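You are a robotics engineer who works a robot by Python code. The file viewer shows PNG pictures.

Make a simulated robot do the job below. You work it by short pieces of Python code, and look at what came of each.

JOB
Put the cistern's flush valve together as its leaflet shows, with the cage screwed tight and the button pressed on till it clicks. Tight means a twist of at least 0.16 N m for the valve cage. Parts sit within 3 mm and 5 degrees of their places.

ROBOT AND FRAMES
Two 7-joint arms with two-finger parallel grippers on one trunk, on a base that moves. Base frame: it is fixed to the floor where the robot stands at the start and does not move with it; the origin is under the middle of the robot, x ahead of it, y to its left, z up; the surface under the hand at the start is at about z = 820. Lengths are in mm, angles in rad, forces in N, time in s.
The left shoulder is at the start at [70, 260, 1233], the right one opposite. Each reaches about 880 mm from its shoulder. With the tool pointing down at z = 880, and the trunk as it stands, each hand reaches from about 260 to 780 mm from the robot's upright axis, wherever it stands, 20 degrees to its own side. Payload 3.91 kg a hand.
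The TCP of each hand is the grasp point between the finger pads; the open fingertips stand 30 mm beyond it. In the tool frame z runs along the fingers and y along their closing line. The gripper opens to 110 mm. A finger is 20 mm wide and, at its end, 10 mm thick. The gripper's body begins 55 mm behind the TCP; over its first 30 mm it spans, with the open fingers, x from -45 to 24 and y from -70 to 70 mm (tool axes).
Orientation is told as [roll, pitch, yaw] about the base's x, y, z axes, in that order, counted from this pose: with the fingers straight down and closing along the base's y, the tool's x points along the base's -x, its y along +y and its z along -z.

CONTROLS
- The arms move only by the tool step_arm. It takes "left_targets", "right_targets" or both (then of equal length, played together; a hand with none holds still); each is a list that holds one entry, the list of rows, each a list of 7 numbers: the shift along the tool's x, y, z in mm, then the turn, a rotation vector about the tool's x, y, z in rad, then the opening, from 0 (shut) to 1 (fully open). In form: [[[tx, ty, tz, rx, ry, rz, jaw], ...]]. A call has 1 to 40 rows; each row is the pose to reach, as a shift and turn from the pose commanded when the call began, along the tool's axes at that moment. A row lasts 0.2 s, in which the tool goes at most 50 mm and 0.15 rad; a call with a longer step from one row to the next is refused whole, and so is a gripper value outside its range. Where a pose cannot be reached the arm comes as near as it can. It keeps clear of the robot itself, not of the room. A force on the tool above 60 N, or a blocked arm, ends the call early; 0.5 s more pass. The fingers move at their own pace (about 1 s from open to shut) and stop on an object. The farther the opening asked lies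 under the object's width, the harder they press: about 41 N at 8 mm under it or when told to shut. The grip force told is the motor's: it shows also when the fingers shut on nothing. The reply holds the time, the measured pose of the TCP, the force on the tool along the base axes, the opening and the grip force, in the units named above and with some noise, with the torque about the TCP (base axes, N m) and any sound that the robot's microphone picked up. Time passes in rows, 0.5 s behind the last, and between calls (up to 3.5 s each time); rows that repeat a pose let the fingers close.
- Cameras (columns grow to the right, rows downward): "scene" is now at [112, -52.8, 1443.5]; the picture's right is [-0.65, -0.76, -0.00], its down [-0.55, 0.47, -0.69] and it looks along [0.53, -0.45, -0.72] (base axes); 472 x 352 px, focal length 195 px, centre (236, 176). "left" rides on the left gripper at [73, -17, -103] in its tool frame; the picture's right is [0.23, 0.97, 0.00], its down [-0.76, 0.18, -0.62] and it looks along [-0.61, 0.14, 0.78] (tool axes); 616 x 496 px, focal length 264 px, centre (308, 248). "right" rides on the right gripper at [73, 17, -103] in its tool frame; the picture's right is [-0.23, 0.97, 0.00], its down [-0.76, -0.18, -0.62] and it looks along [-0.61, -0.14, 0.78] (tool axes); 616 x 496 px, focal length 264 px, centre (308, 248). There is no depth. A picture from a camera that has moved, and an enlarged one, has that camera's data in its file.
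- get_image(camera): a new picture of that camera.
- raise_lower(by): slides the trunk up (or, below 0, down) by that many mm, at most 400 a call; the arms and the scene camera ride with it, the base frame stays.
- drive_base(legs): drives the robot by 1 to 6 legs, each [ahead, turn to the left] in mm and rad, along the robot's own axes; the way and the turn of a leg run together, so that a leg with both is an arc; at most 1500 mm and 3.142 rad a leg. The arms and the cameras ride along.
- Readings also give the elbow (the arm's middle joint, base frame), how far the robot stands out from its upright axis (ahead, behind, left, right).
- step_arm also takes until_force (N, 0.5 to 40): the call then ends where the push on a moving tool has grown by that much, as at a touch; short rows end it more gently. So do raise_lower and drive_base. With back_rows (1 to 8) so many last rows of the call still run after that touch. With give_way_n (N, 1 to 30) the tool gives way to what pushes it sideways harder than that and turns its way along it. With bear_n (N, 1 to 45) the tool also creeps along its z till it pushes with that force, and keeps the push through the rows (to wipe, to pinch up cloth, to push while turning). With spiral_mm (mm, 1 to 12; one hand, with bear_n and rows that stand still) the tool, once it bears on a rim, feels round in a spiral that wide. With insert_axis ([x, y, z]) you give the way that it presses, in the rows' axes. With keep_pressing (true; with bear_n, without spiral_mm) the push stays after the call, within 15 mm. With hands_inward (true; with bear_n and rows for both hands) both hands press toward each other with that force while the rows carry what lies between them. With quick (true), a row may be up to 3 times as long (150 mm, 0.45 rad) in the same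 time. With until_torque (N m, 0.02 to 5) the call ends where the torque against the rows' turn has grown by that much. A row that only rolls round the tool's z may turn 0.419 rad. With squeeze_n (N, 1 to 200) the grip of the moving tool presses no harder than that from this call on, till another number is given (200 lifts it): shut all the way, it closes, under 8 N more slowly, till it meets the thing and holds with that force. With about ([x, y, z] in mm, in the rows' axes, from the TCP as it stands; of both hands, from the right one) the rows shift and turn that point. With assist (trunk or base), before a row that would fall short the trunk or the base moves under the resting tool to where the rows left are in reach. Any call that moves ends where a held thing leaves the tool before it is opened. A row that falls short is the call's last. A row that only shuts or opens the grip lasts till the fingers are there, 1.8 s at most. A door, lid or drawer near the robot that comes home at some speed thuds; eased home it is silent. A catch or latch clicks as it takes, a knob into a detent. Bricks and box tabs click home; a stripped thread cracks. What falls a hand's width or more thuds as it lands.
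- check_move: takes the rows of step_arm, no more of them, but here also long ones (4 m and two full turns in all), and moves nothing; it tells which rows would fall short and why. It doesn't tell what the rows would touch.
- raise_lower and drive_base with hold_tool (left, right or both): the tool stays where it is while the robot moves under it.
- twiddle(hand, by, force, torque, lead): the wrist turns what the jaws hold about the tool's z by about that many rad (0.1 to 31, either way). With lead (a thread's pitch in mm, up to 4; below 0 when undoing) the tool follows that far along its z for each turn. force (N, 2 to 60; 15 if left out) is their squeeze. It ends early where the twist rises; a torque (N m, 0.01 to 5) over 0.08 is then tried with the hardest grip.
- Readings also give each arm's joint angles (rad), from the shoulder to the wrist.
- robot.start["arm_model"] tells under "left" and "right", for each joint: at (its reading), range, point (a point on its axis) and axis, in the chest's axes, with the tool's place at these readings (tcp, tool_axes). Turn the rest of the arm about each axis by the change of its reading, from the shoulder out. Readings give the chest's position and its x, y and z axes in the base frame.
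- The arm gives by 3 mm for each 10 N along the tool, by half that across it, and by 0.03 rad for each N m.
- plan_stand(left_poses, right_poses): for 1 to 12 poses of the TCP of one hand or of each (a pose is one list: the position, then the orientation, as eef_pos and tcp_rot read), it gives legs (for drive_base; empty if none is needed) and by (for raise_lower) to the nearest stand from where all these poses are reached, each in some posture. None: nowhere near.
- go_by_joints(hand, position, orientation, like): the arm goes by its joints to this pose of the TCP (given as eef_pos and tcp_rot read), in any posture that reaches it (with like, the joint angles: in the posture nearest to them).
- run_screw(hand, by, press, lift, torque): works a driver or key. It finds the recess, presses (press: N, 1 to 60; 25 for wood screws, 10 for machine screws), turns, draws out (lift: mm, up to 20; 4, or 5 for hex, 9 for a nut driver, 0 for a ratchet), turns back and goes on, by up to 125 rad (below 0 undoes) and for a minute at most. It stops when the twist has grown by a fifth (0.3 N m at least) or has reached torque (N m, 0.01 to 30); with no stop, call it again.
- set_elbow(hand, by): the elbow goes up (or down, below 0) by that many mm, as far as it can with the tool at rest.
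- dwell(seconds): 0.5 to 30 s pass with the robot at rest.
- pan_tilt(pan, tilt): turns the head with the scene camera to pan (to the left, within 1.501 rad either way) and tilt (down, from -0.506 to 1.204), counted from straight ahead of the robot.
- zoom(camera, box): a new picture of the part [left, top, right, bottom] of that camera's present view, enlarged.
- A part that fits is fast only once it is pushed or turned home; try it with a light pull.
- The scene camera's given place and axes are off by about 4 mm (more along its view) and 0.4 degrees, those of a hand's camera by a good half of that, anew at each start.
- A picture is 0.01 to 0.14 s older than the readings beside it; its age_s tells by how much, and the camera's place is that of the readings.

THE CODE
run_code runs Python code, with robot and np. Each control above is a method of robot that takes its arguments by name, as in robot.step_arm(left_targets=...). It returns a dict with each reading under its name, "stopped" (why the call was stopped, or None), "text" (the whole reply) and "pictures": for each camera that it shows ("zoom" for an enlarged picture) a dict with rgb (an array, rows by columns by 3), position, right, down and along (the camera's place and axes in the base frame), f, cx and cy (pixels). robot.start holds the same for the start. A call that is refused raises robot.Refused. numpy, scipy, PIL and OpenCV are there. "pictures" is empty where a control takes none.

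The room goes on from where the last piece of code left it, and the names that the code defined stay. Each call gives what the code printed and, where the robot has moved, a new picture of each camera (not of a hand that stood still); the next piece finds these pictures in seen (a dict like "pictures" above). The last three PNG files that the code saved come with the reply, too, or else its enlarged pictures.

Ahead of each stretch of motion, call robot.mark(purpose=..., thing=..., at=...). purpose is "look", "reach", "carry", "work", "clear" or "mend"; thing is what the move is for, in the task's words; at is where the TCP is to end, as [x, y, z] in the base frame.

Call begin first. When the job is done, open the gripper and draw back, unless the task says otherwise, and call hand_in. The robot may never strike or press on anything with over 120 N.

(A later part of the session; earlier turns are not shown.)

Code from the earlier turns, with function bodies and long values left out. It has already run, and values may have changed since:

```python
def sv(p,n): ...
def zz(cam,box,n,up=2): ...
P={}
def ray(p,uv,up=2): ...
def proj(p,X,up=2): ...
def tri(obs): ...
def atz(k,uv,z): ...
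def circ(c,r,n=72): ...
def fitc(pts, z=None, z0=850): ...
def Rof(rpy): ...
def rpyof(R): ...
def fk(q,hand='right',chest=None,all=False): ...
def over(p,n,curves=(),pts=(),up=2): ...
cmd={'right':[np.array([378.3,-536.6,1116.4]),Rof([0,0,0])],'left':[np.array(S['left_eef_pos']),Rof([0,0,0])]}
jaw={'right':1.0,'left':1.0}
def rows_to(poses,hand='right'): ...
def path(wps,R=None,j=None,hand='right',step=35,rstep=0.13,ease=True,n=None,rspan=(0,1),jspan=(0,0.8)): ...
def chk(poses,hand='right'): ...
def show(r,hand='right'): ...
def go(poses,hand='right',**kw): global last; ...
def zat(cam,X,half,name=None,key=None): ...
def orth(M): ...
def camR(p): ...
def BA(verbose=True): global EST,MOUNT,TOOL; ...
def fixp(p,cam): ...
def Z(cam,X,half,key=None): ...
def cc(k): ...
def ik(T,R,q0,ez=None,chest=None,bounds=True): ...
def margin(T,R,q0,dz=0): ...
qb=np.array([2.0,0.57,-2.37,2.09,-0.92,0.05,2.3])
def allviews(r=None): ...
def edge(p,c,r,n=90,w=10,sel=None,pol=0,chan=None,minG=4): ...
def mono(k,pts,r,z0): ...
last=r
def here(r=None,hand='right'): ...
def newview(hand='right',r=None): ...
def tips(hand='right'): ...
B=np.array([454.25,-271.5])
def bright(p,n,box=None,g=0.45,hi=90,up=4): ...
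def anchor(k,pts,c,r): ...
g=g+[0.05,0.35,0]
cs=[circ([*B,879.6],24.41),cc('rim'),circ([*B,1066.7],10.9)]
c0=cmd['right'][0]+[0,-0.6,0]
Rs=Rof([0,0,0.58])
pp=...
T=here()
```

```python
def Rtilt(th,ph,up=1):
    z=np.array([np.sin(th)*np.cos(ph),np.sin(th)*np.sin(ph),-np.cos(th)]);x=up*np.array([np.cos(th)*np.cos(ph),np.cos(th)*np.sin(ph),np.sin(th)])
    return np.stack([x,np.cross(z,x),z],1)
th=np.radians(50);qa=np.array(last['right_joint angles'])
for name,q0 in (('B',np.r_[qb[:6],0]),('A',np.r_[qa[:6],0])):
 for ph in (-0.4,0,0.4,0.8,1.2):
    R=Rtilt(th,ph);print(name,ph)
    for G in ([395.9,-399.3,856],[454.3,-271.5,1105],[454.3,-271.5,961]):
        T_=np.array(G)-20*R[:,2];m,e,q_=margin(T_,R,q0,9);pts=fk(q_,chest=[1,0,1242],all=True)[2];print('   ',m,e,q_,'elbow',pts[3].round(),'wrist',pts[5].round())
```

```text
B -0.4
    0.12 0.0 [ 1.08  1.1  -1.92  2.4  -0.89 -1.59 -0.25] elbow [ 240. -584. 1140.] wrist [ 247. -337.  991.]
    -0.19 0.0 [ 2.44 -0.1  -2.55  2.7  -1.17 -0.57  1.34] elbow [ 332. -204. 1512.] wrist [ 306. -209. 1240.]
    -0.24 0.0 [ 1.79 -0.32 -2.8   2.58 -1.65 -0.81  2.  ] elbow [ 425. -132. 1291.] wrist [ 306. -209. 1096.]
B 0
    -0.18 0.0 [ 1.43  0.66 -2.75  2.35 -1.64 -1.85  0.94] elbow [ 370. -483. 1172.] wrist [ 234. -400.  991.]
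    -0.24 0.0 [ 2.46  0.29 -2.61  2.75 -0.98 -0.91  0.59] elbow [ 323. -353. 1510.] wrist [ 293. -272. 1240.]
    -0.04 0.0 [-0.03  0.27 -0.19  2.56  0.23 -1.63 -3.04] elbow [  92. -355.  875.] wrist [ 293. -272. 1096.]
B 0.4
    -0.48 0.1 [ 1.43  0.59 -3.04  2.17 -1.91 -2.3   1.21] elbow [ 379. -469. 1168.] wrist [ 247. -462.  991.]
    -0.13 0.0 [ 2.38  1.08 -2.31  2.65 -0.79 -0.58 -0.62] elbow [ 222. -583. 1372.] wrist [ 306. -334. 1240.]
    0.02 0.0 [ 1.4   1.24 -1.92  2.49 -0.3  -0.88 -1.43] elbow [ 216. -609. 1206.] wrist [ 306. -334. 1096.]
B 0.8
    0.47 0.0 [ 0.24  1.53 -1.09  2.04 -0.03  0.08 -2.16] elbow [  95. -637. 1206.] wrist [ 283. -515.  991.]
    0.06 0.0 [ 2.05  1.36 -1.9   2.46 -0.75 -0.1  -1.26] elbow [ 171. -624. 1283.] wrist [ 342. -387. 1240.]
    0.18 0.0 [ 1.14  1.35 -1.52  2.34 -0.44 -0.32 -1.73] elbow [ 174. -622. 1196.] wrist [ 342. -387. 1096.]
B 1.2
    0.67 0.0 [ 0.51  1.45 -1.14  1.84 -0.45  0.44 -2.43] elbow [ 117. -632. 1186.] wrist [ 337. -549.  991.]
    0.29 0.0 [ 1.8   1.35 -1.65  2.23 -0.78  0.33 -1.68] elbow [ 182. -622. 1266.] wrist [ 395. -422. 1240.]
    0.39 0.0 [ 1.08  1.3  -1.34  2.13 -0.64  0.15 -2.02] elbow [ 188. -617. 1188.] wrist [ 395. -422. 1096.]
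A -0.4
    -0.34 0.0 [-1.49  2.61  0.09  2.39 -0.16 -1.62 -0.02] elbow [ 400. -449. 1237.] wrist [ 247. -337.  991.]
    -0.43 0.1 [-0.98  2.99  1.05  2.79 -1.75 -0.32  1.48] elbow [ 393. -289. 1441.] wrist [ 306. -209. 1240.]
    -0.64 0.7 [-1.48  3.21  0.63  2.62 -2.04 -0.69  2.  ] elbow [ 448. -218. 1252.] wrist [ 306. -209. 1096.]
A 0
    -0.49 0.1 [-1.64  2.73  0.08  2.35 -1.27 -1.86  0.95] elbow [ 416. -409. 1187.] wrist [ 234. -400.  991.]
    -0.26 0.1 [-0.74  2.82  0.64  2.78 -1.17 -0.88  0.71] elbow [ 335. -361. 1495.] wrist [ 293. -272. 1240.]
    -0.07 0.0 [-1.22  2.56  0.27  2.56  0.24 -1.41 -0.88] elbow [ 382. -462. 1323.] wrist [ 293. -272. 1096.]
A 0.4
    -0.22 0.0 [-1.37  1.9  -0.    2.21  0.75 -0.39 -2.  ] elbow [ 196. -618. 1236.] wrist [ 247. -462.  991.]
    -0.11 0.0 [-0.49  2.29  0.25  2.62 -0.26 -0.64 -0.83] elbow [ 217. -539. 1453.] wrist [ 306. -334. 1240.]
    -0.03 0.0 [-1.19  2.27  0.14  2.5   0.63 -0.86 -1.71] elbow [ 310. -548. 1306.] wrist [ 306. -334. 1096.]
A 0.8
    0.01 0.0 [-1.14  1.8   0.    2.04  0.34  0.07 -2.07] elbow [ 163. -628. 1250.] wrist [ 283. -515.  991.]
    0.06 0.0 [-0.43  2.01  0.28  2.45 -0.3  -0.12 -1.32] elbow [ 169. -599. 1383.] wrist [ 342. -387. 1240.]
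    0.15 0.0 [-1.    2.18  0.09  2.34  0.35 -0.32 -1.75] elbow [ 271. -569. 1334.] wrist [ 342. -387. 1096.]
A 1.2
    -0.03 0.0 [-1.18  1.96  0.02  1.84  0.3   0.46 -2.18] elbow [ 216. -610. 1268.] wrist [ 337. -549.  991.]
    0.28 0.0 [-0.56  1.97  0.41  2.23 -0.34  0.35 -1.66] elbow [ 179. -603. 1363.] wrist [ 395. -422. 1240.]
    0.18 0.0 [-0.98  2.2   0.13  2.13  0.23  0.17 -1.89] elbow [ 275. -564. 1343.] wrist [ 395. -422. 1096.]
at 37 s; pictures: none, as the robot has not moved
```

```python
robot.mark(purpose='clear',thing='overflow tube',at=[440,-320,1135])
cmd['right']=[np.array([454.5,-271.4,1063.6]),Rs]
c0=cmd['right'][0].copy();jaw['right']=40/110
pp=[(c0,Rs,40/110)]+path([[454.5,-271.4,1135],[440,-320,1135]],j=66/110,step=24)
t=robot.check_move(right_targets=[rows_to(pp)])['text'];print(t)
r=go(pp);allviews();T=here()
qa=np.array(r['right_joint angles']);ch=r['chest position']
for zt in (950,1000):
  for yaw in (1.6,):
    m,e,q1=margin(np.array([395.9,-399.3,zt]),Rof([0,0,yaw]),qb,9);print(q1,m)
    for f in np.linspace(0,1,9):
        T_,R_,pts=fk(qa+(q1-qa)*f,chest=ch,all=True);print('  ',T_,R_[:,2],'elbow',pts[3])
over(Z('right',[454,-272,1000],120,'r15'),'a.png',cs)
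over(Z('scene',[454,-272,980],45,'s15'),'b.png',cs)
```

```text
every row is in reach
t 39.2 stopped None | pos [439.1, -321.1, 1135.6] rot [-0.001, -0.003, 0.576] F [-0.7, 0.1, 1.3] Tq [0.0, 0.0, 0.02] open 65.9 grip 0.0 q [-0.719, 2.4, 0.894, 2.138, -1.213, 0.476, 2.269] chest [0.6, -0.9, 1242.1]
   right joints allow a turn about the tool's z of : [0.698, -5.236]
[ 1.95  1.06 -2.23  2.2  -1.2  -0.04  1.04] 0.26
   [ 439.66 -320.64 1134.75] [ 0. -0. -1.] elbow [ 279.52 -498.48 1451.77]
   [ 415.97 -437.13 1149.98] [ 0.09 -0.04 -0.99] elbow [ 187.23 -550.09 1458.5 ]
   [ 371.74 -510.77 1126.93] [ 0.14  0.   -0.99] elbow [ 110.38 -592.22 1422.94]
   [ 338.87 -531.   1071.79] [ 0.16  0.11 -0.98] elbow [  67.36 -621.86 1359.3 ]
   [ 331.79 -504.05 1009.56] [ 0.15  0.24 -0.96] elbow [  66.66 -637.38 1289.6 ]
   [ 343.81 -450.76  962.56] [ 0.1   0.33 -0.94] elbow [ 104.09 -638.82 1236.97]
   [ 361.01 -399.62  937.89] [ 0.03  0.34 -0.94] elbow [ 164.46 -627.75 1218.7 ]
   [ 377.31 -377.45  932.92] [-0.02  0.22 -0.97] elbow [ 226.59 -606.71 1241.8 ]
   [ 395.  -400.5  949.8] [-0.  0. -1.] elbow [ 269.3  -578.44 1302.12]
[ 2.14  1.05 -2.28  2.24 -1.25  0.09  1.08] 0.22
   [ 439.66 -320.64 1134.75] [ 0. -0. -1.] elbow [ 279.52 -498.48 1451.77]
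   [ 412.37 -437.24 1155.36] [ 0.09 -0.04 -0.99] elbow [ 182.07 -550.44 1460.75]
   [ 366.09 -507.45 1135.07] [ 0.14  0.02 -0.99] elbow [ 101.9  -592.77 1423.6 ]
   [ 335.17 -522.14 1082.63] [ 0.16  0.15 -0.98] elbow [  59.56 -622.38 1357.21]
   [ 332.45 -490.1  1026.11] [ 0.15  0.29 -0.94] elbow [  63.27 -637.63 1287.12]
   [ 347.8  -434.73  987.67] [ 0.1   0.39 -0.92] elbow [ 106.18 -638.65 1239.07]
   [ 365.78 -385.93  971.91] [ 0.02  0.38 -0.93] elbow [ 169.04 -627.12 1230.68]
   [ 381.   -369.96  974.87] [-0.02  0.24 -0.97] elbow [ 226.92 -605.7  1266.55]
   [ 395.  -400.5  999.8] [-0.  0. -1.] elbow [ 256.78 -577.19 1338.15]
at 39 s; pictures: scene, right, a.png, b.png
```

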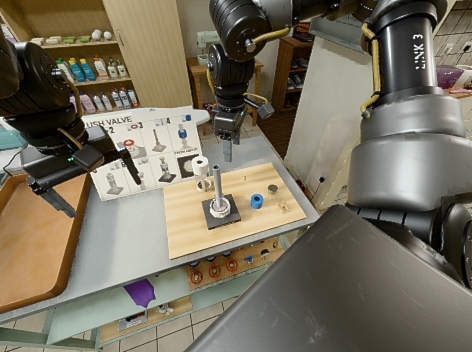

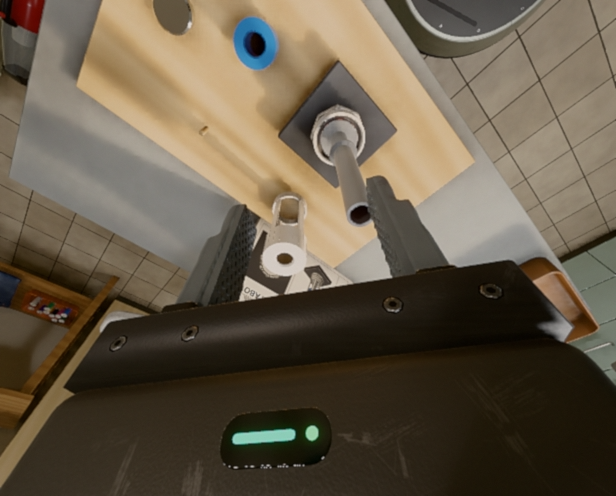

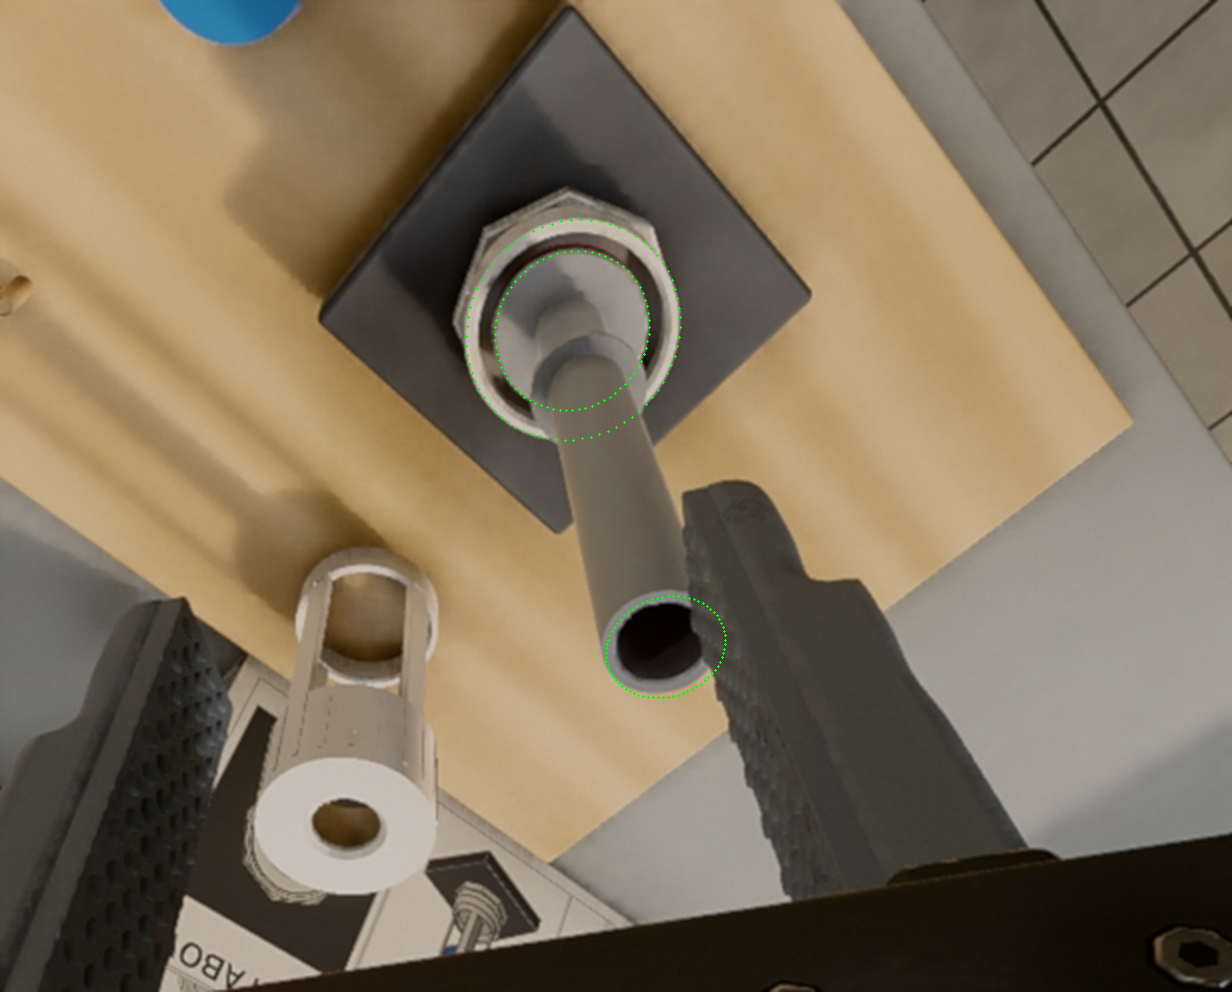

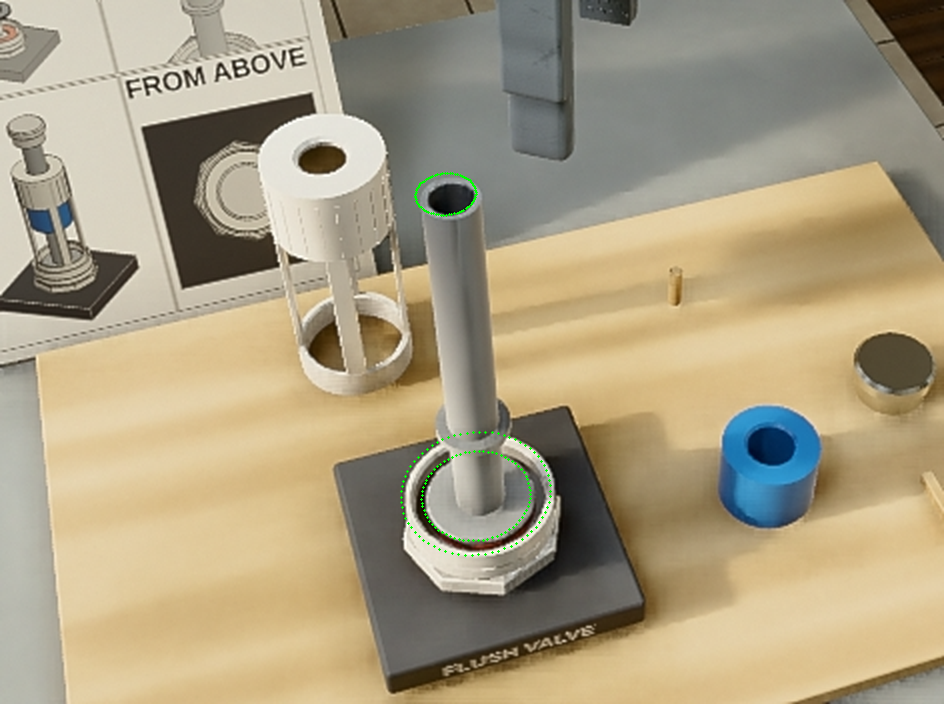

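```python
robot.mark(purpose='reach',thing='float',at=[396,-399,890])
m,e,q1=margin(np.array([395.9,-399.3,952]),Rof([0,0,2.0]),qb,9);print(q1,m)
try:
    r=robot.go_by_joints(hand='right',position=[395.9,-399.3,952],orientation=[0,0,2.0],like=[float(a) for a in q1]);last=r;show(r)
    cmd['right']=[np.array([395.9,-399.3,952]),Rof([0,0,2.0])];allviews();print(here())
    over(Z('right',[396,-399,860],60,'r16'),'a.png',[cc('float'),cc('floatfoot')],tips())
except robot.Refused as ex: print(ex)
```

```text
[ 1.96  1.06 -2.23  2.2  -1.2  -0.03  0.65] 0.26
t 44.9 stopped None | pos [396.5, -400.0, 951.4] rot [0.001, -0.005, 2.001] F [-0.6, 0.1, 0.2] Tq [0.0, 0.0, -0.03] open 65.9 grip 0.0 q [1.899, 1.073, -2.152, 2.19, -1.243, -0.035, 0.634] chest [0.2, -0.8, 1245.8]
[ 396.29 -399.85  951.9 ]
at 45 s; pictures: scene, right, a.png
```

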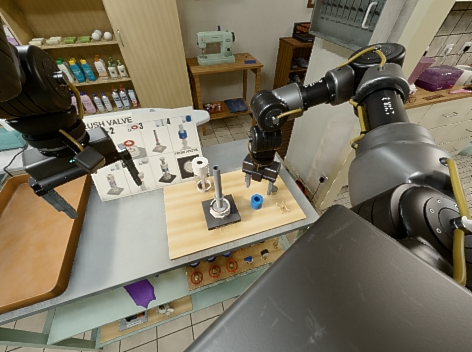

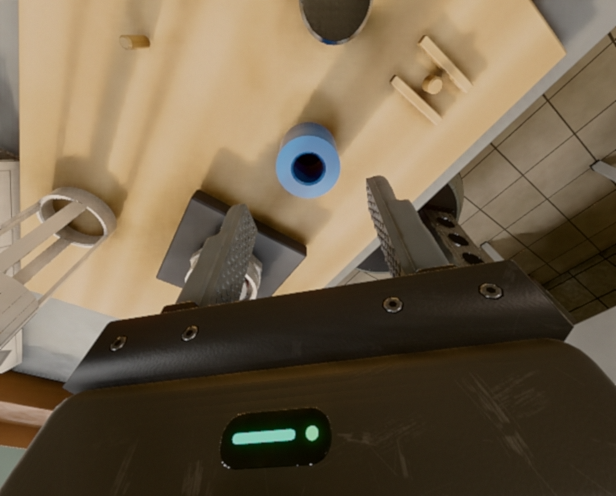

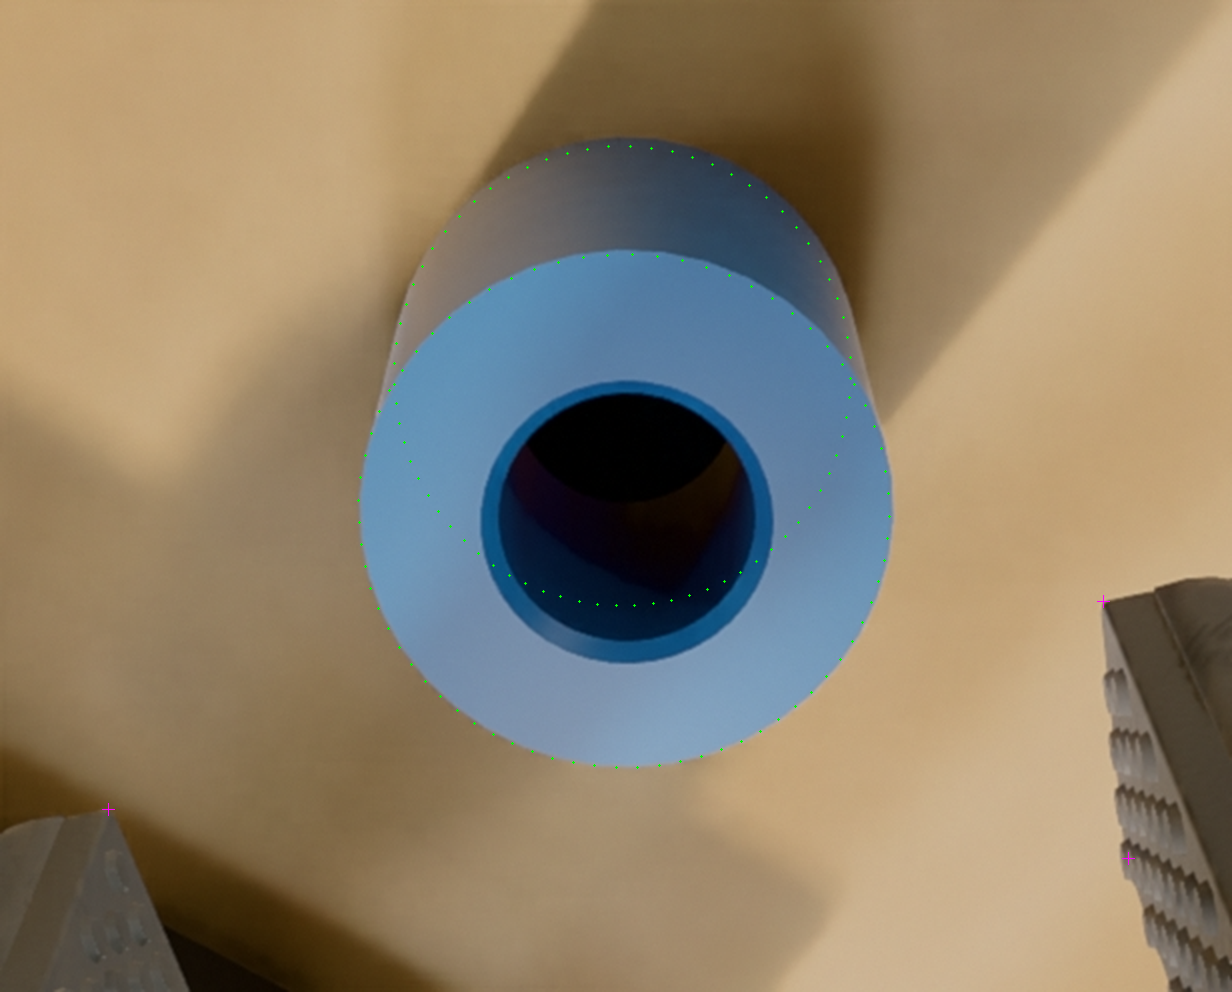

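```python
Z('right',[399,-493,853],42,'r16b')
cmd['right']=[np.array([396.1,-399.6,952]),Rof([0,-0.003,2.0])]
pp=path([[395.9,-399.4,888.8]],R=Rof([0,0,2.0]),j=58/110,step=20);pp+=[(pp[-1][0],pp[-1][1],54/110),(pp[-1][0],pp[-1][1],0)]
t=robot.check_move(right_targets=[rows_to(pp)])['text'];print(t);assert t.startswith('every')
r=go(pp,squeeze_n=15);allviews();print(here())
over(Z('right',[396,-399,860],65,'r17'),'a.png',[cc('float'),cc('floatfoot')],tips())
over(P['r16b'],'b.png',[circ([399.3,-493.1,852],21),circ([399.3,-493.1,853.9],18.7)])
```

```text
every row is in reach
t 48.2 stopped None | pos [396.7, -399.8, 887.3] rot [0.001, -0.001, 2.001] F [0.0, 0.4, 1.1] Tq [0.02, 0.01, -0.02] open 46.1 grip 12.7 q [1.696, 1.054, -2.126, 2.105, -1.152, -0.168, 0.567] chest [0.8, 0.1, 1243.8]
   left_mean force : [-0.13, 0.3, -0.16]
   right_mean force : [-0.23, -0.12, 0.08]
   right joints allow a turn about the tool's z of : [2.443, -3.491]
[ 397.05 -399.47  888.16]
at 48 s; pictures: scene, right, a.png, b.png
```

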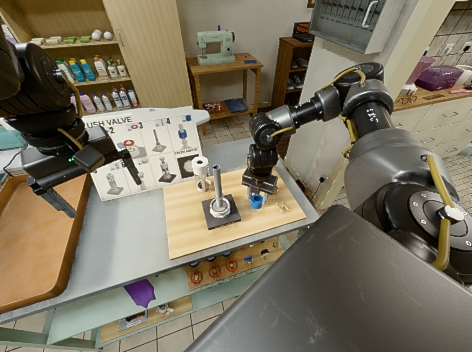

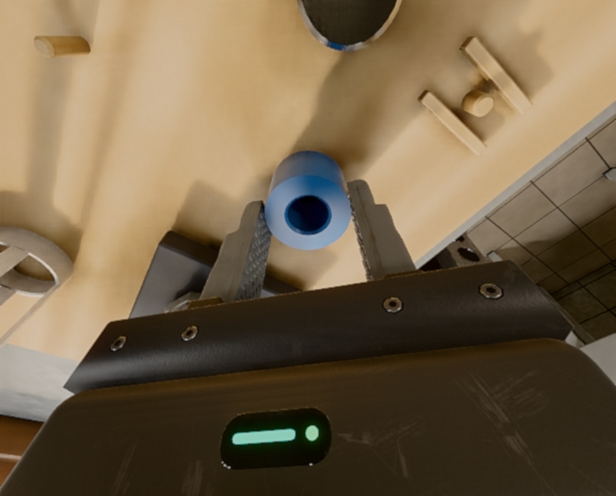

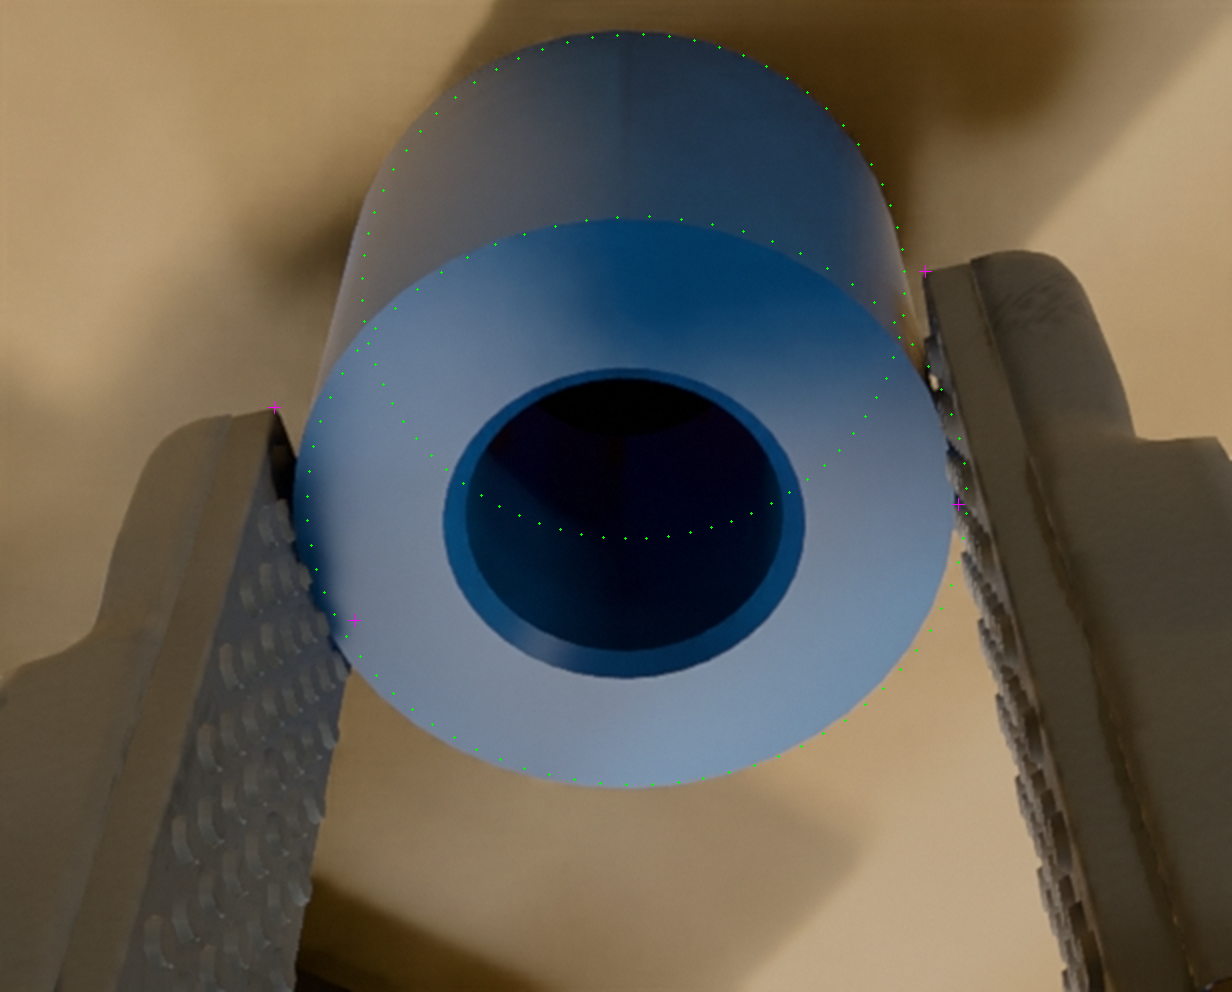

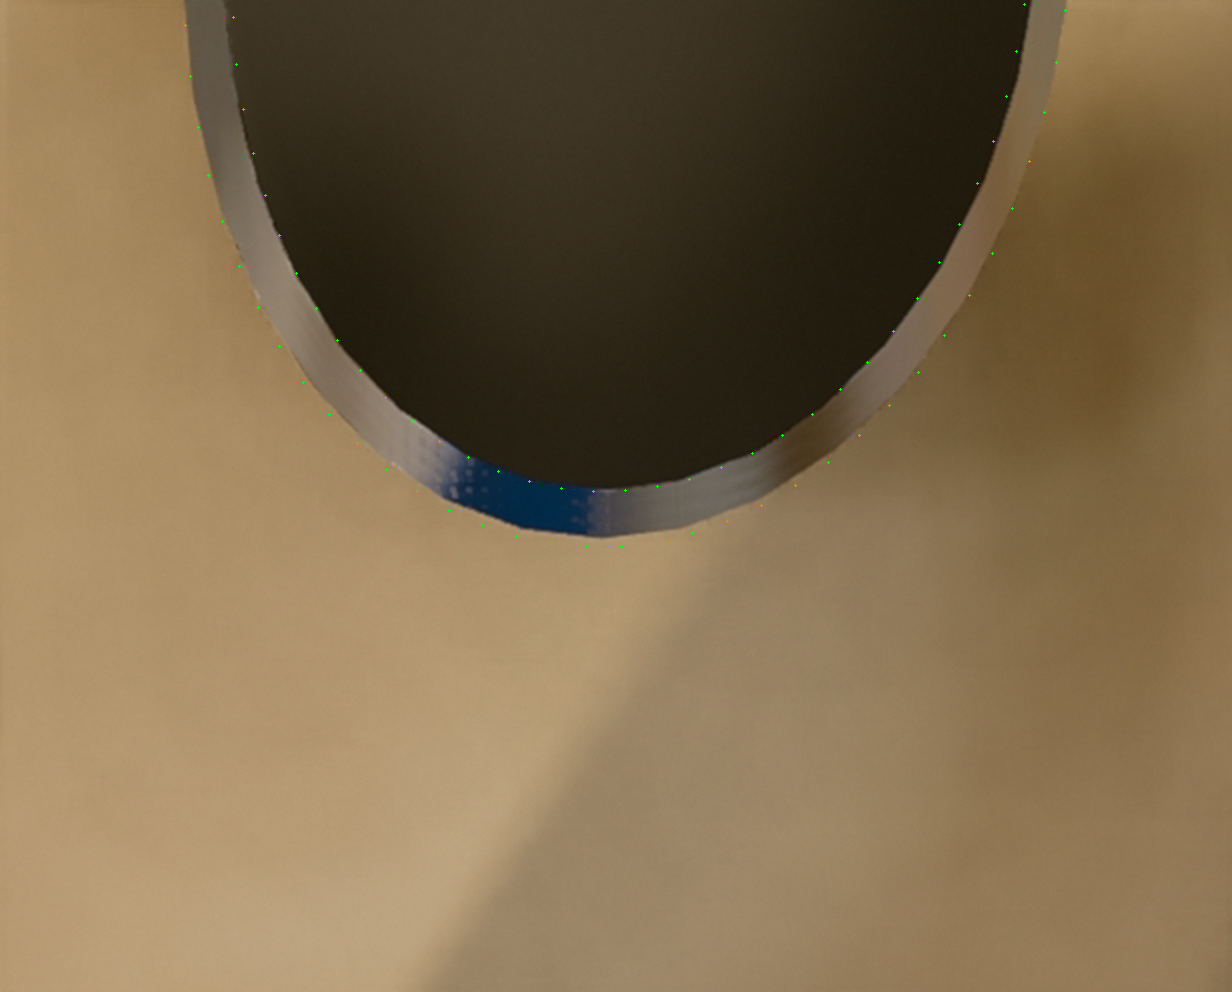

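```python
robot.mark(purpose='carry',thing='float',at=[454.3,-271.5,1015])
pp=path([[396,-399,1185],[454.0,-271.7,1180],[454.0,-271.7,1132]],R=Rof([0,0,3.4]),step=27,rspan=(0.08,0.9))
for p_,_,_ in pp: print(p_,round(np.linalg.norm(p_[:2]-B)),round(p_[2]-56.3))
t=robot.check_move(right_targets=[rows_to(pp+[(np.array([*B,1012]),pp[-1][1],0)])])['text'];print(t);assert t.startswith('every')
r=go(pp);allviews();T=here();print(T)
cs=[cc('rim'),circ([*B,1066.7],10.9),circ([*B,T[2]-20.4],23.48),circ([*B,T[2]-56.3],23.48),circ([*B,937],15.8)]
over(Z('right',[454,-272,1040],95,'r18'),'a.png',cs)
over(Z('scene',[454,-272,1075],29,'s18'),'b.png',cs)
```

```text
[ 395.9  -399.38  902.  ] 141 846
[ 395.91 -399.35  928.41] 141 872
[ 395.92 -399.31  954.81] 140 899
[ 395.93 -399.28  981.21] 140 925
[ 396.06 -398.97 1007.62] 140 951
[ 396.25 -398.53 1034.01] 140 978
[ 396.68 -397.58 1060.4 ] 139 1004
[ 397.51 -395.75 1086.72] 137 1030
[ 399.04 -392.37 1112.85] 133 1057
[ 401.72 -386.47 1138.41] 126 1082
[ 406.8  -375.31 1161.64] 114 1105
[ 415.16 -356.94 1178.17] 94 1122
[ 425.84 -333.51 1182.43] 68 1126
[ 436.74 -309.58 1180.25] 42 1124
[ 447.36 -286.28 1174.07] 16 1118
[ 453.78 -272.18 1154.42] 1 1098
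[ 454.  -271.7 1138.6] 0 1082
[ 454.  -271.7 1132. ] 0 1076
every row is in reach
t 52.2 stopped None | pos [454.3, -269.8, 1130.8] rot [0.003, 0.003, -2.883] F [-0.3, -0.6, -0.1] Tq [0.0, -0.01, 0.02] open 46.1 grip 12.1 q [2.339, 0.632, -2.157, 2.11, -1.185, 0.464, -0.442] chest [1.0, 0.5, 1243.8]
   right joints allow a turn about the tool's z of : [3.316, -2.618]
[ 454.09 -269.62 1131.03]
at 52 s; pictures: scene, right, a.png, b.png
```

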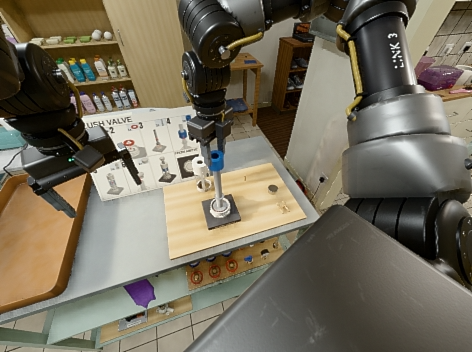

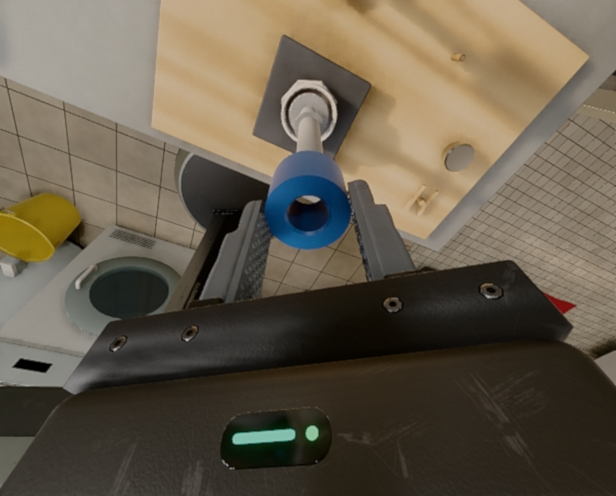

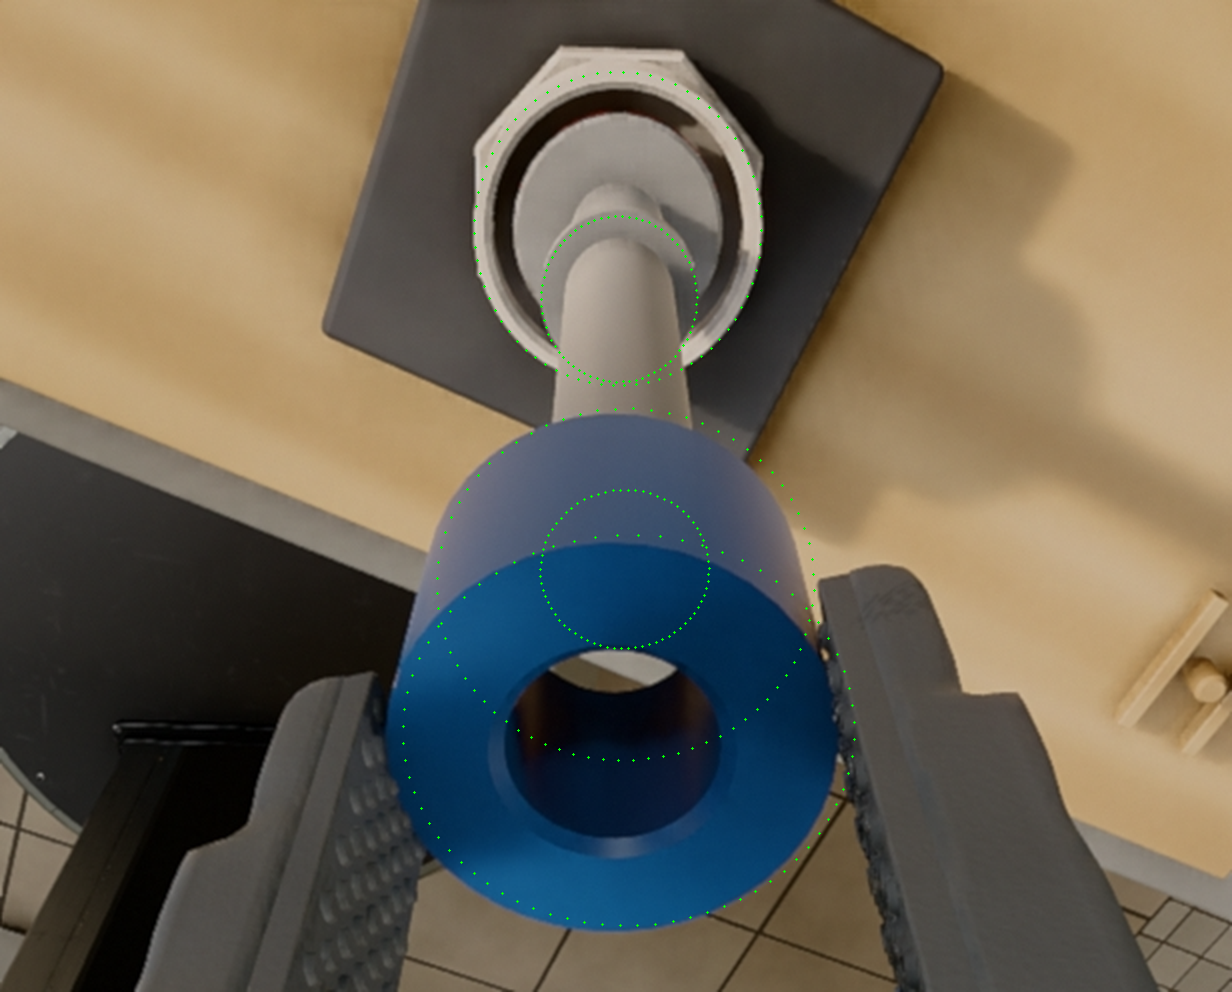

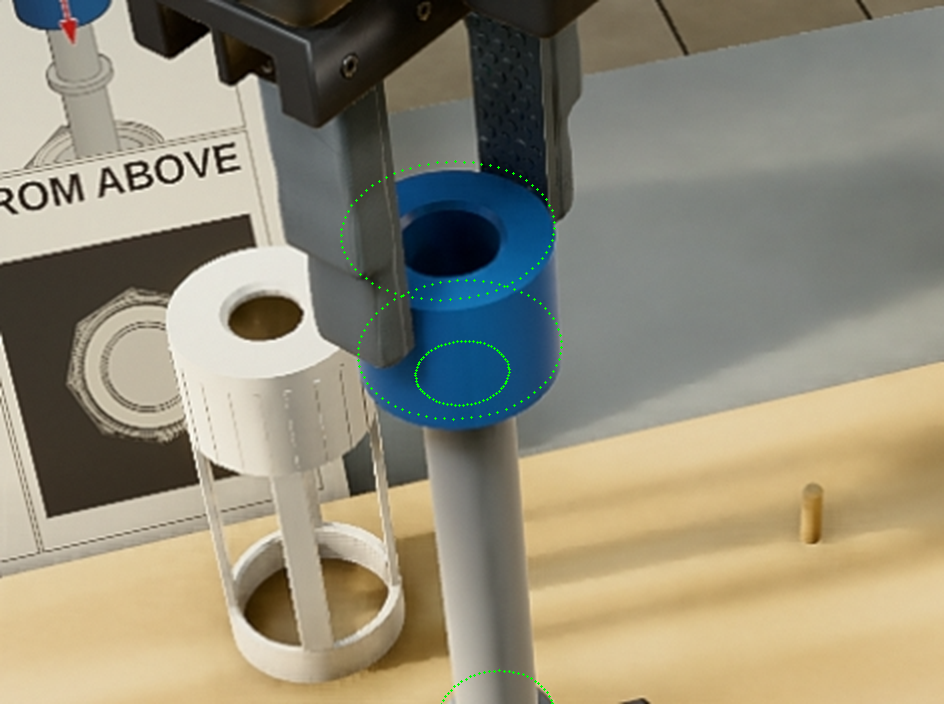

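```python
def meas(k,c,r,w=8,sel=None,**kw):
    e=edge(P[k],c,r,w=w,sel=sel,**kw);q=mono(k,e,r,c[2])[0]
    e=edge(P[k],q,r,w=2.5,sel=sel,**kw);q=mono(k,e,r,c[2]);f=fitc({k:e},z=c[2])
    print(k,'mono',q,'at z',f);return f[0],e
rm,e=meas('r18',EST['rim'][:3],33.55,w=3,sel=lambda u,v:v>190 and not 540<u<700,pol=-1)
fl,e=meas('r18',[453.8,-269.8,T[2]-20.4],23.48,w=5,sel=lambda u,v:v>820 or v<620,minG=2)
d=rm[:2]-fl[:2];print(d)
assert np.linalg.norm(d)<3
Rs=cmd['right'][1];g=cmd['right'][0]+[d[0],d[1],-5.5]
r=go([(g+[0,0,2.5],Rs,0),(g,Rs,0)]);allviews();T=here();print(T)
cs=[cc('rim'),circ([*B,1066.7],10.9),circ([*B,T[2]-20.4],23.48),circ([*B,T[2]-56.3],23.48),circ([*B,937],15.8)]
over(Z('right',[454,-272,1040],95,'r19'),'a.png',cs)
over(Z('scene',[454,-272,1075],29,'s19'),'b.png',cs)
rm,e=meas('r19',EST['rim'][:3],33.55,w=3,sel=lambda u,v:v>190 and not 540<u<700,pol=-1)
fl,e=meas('r19',[*B,T[2]-20.4],23.48,w=6,sel=lambda u,v:v>800 or v<620,minG=2);print(rm[:2]-fl[:2])
```

```text
r18 mono (array([ 455.49, -271.27,  884.77]), 0.01, 36) at z (array([ 454.97, -271.29,   33.8 ]), 0.0698014957445674)
r18 mono (array([ 453.45, -269.82, 1110.66]), 0.01, 59) at z (array([ 453.43, -269.82,   23.49]), 0.04334996773975974)
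[ 1.54 -1.47]
t 53.0 stopped None | pos [455.2, -271.5, 1124.9] rot [0.001, 0.003, -2.883] F [-0.1, -0.3, -0.3] Tq [-0.01, -0.01, 0.0] open 46.1 grip 12.3 q [2.328, 0.634, -2.162, 2.105, -1.183, 0.454, -0.45] chest [1.0, 0.0, 1243.8]
   right joints allow a turn about the tool's z of : [3.316, -2.618]
[ 455.45 -271.54 1125.68]
r19 mono (array([ 454.48, -270.82,  883.97]), 0.01, 36) at z (array([ 454.11, -270.83,   33.72]), 0.047478463494737624)
r19 mono (array([ 454.82, -271.68, 1105.35]), 0.0, 62) at z (array([ 454.78, -271.67,   23.49]), 0.051457631886282364)
[-0.67  0.84]
at 53 s; pictures: scene, right, a.png, b.png
```

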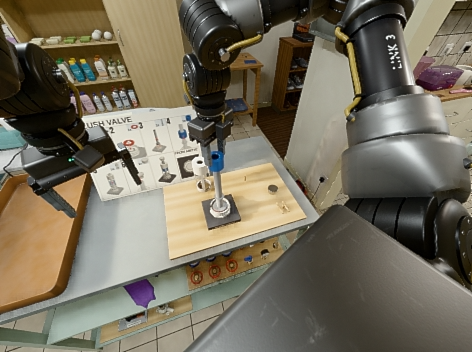

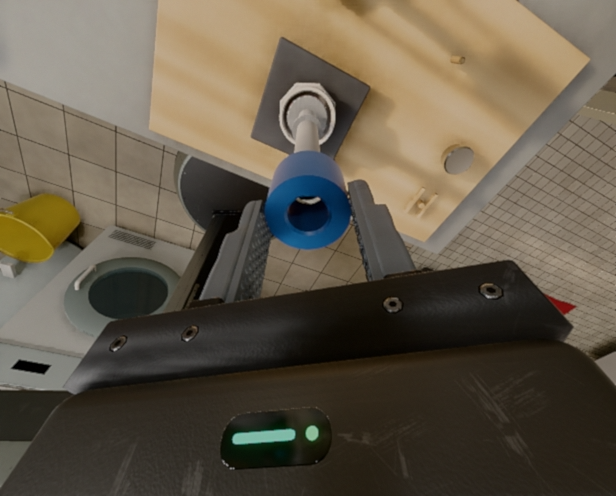

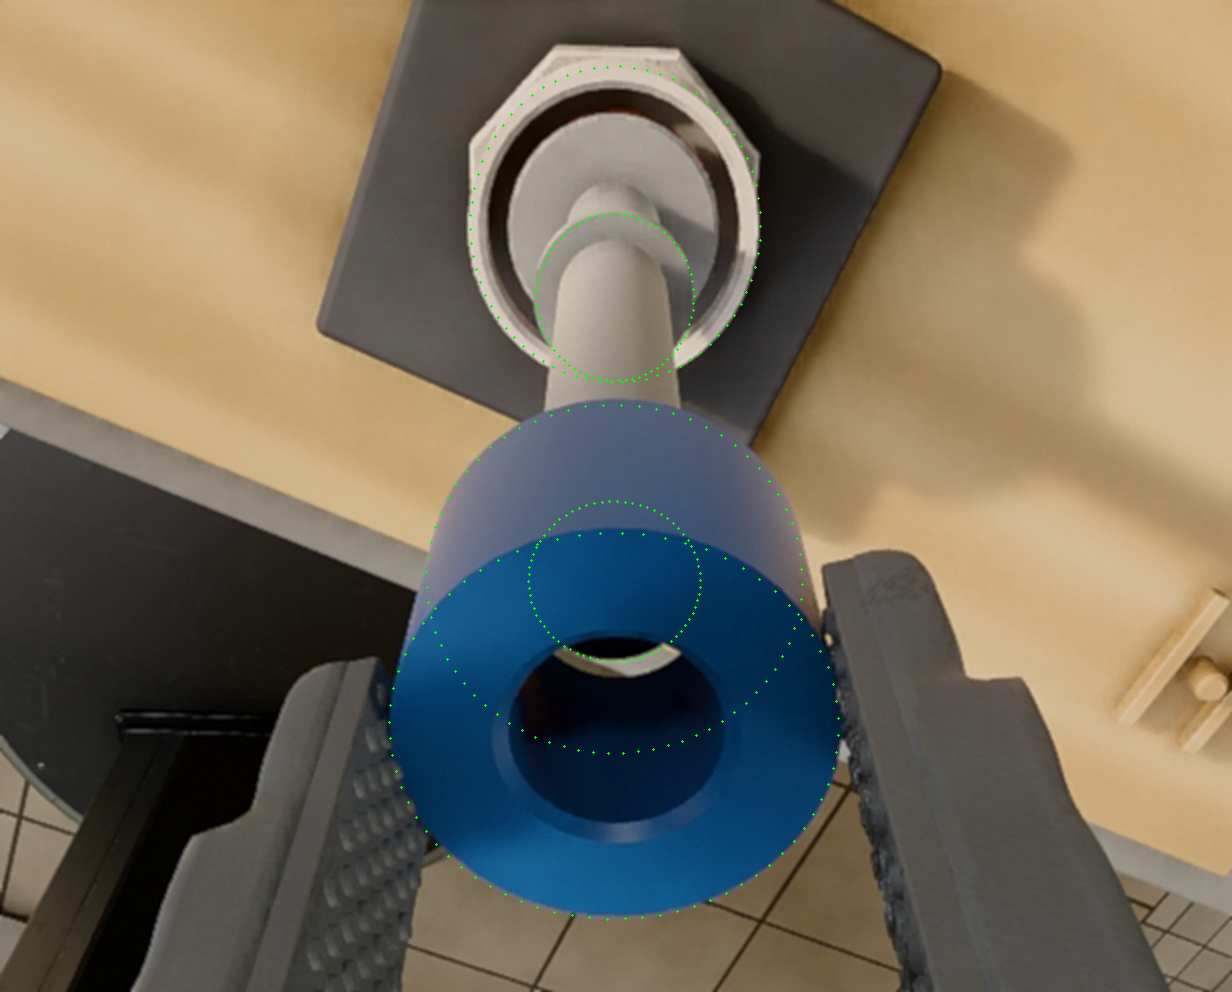

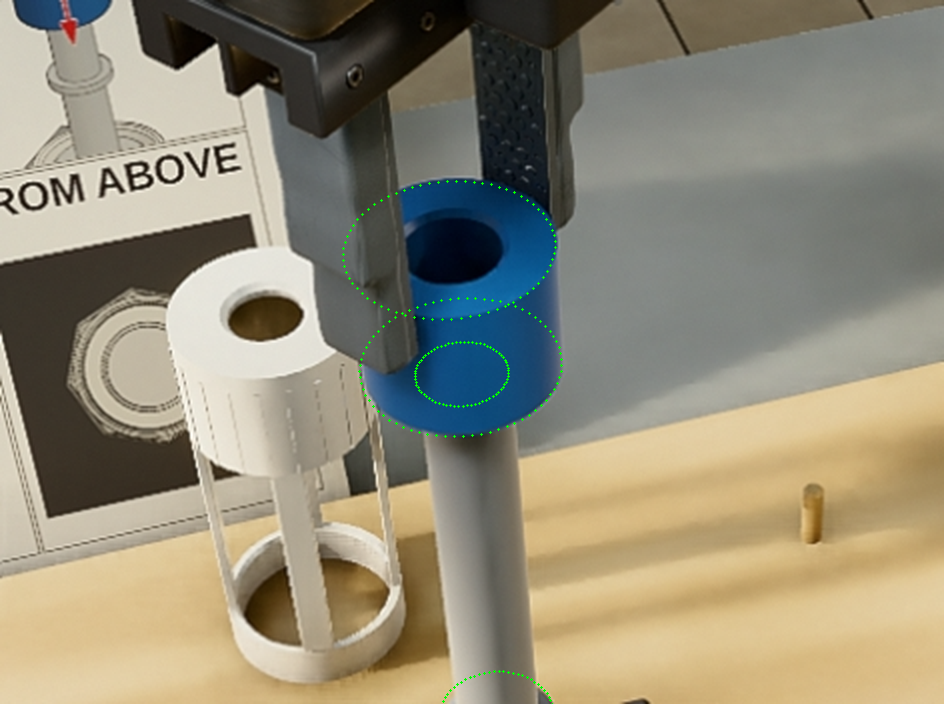

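```python
p=Z('right',[449,-272,1066],42,'r19b');over(p,'a.png',[circ([*B,1066.7],10.9),circ([*B,1066.2],8.28),circ([454.7,-271.67,T[2]-55],11.3)])
```

```text
at 53 s; pictures: a.png
```

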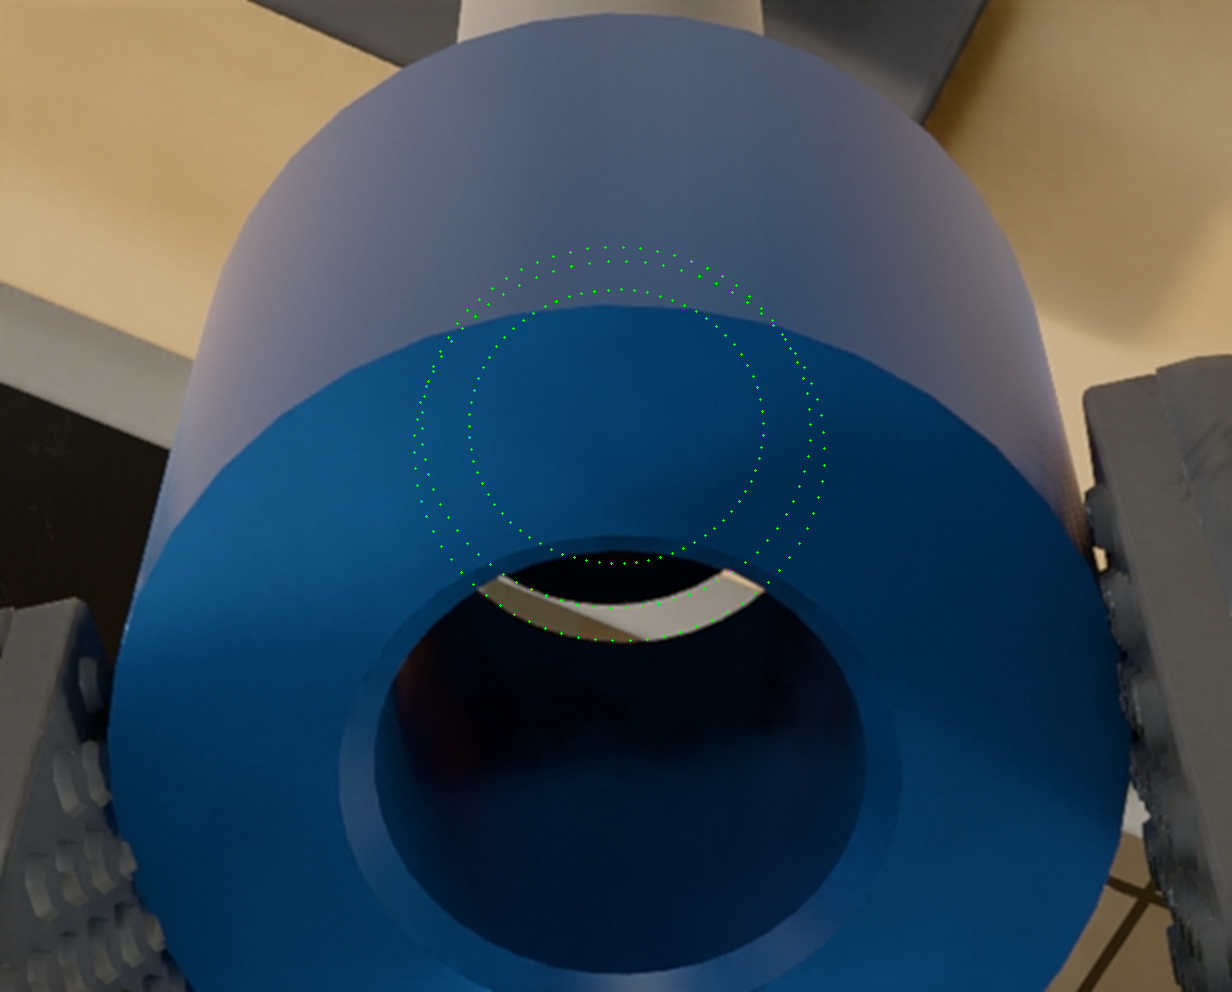

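```python
g=cmd['right'][0]+[-0.45,0.55,0];dz=g[2]-T[2];print(g,dz)
zs=[g[2]-2,g[2]-5,g[2]-9]+list(np.arange(g[2]-14,1018+dz,-5.))+[1016+dz,1014.5+dz]
pp=[(np.array([g[0],g[1],z]),Rs,0) for z in zs]
r=go(pp,until_force=4);allviews();T=here();print(T)
cs=[cc('rim'),circ([*B,1066.7],10.9),circ([*B,T[2]-20.4],23.48),circ([*B,937],15.8)]
over(Z('scene',[454,-272,1000],40,'s20'),'b.png',cs)
```

```text
[ 455.09 -272.62 1126.5 ] 0.8175364576127322
t 58.3 stopped None | pos [454.3, -273.0, 1014.9] rot [0.001, 0.003, -2.883] F [-0.2, 0.6, 0.2] Tq [0.03, -0.01, 0.0] open 46.1 grip 12.6 q [2.046, 0.651, -2.162, 2.128, -1.134, 0.164, -0.428] chest [0.9, 0.4, 1244.1]
   right joints allow a turn about the tool's z of : [3.316, -2.618]
[ 455.   -272.26 1015.25]
at 58 s; pictures: scene, right, b.png
```

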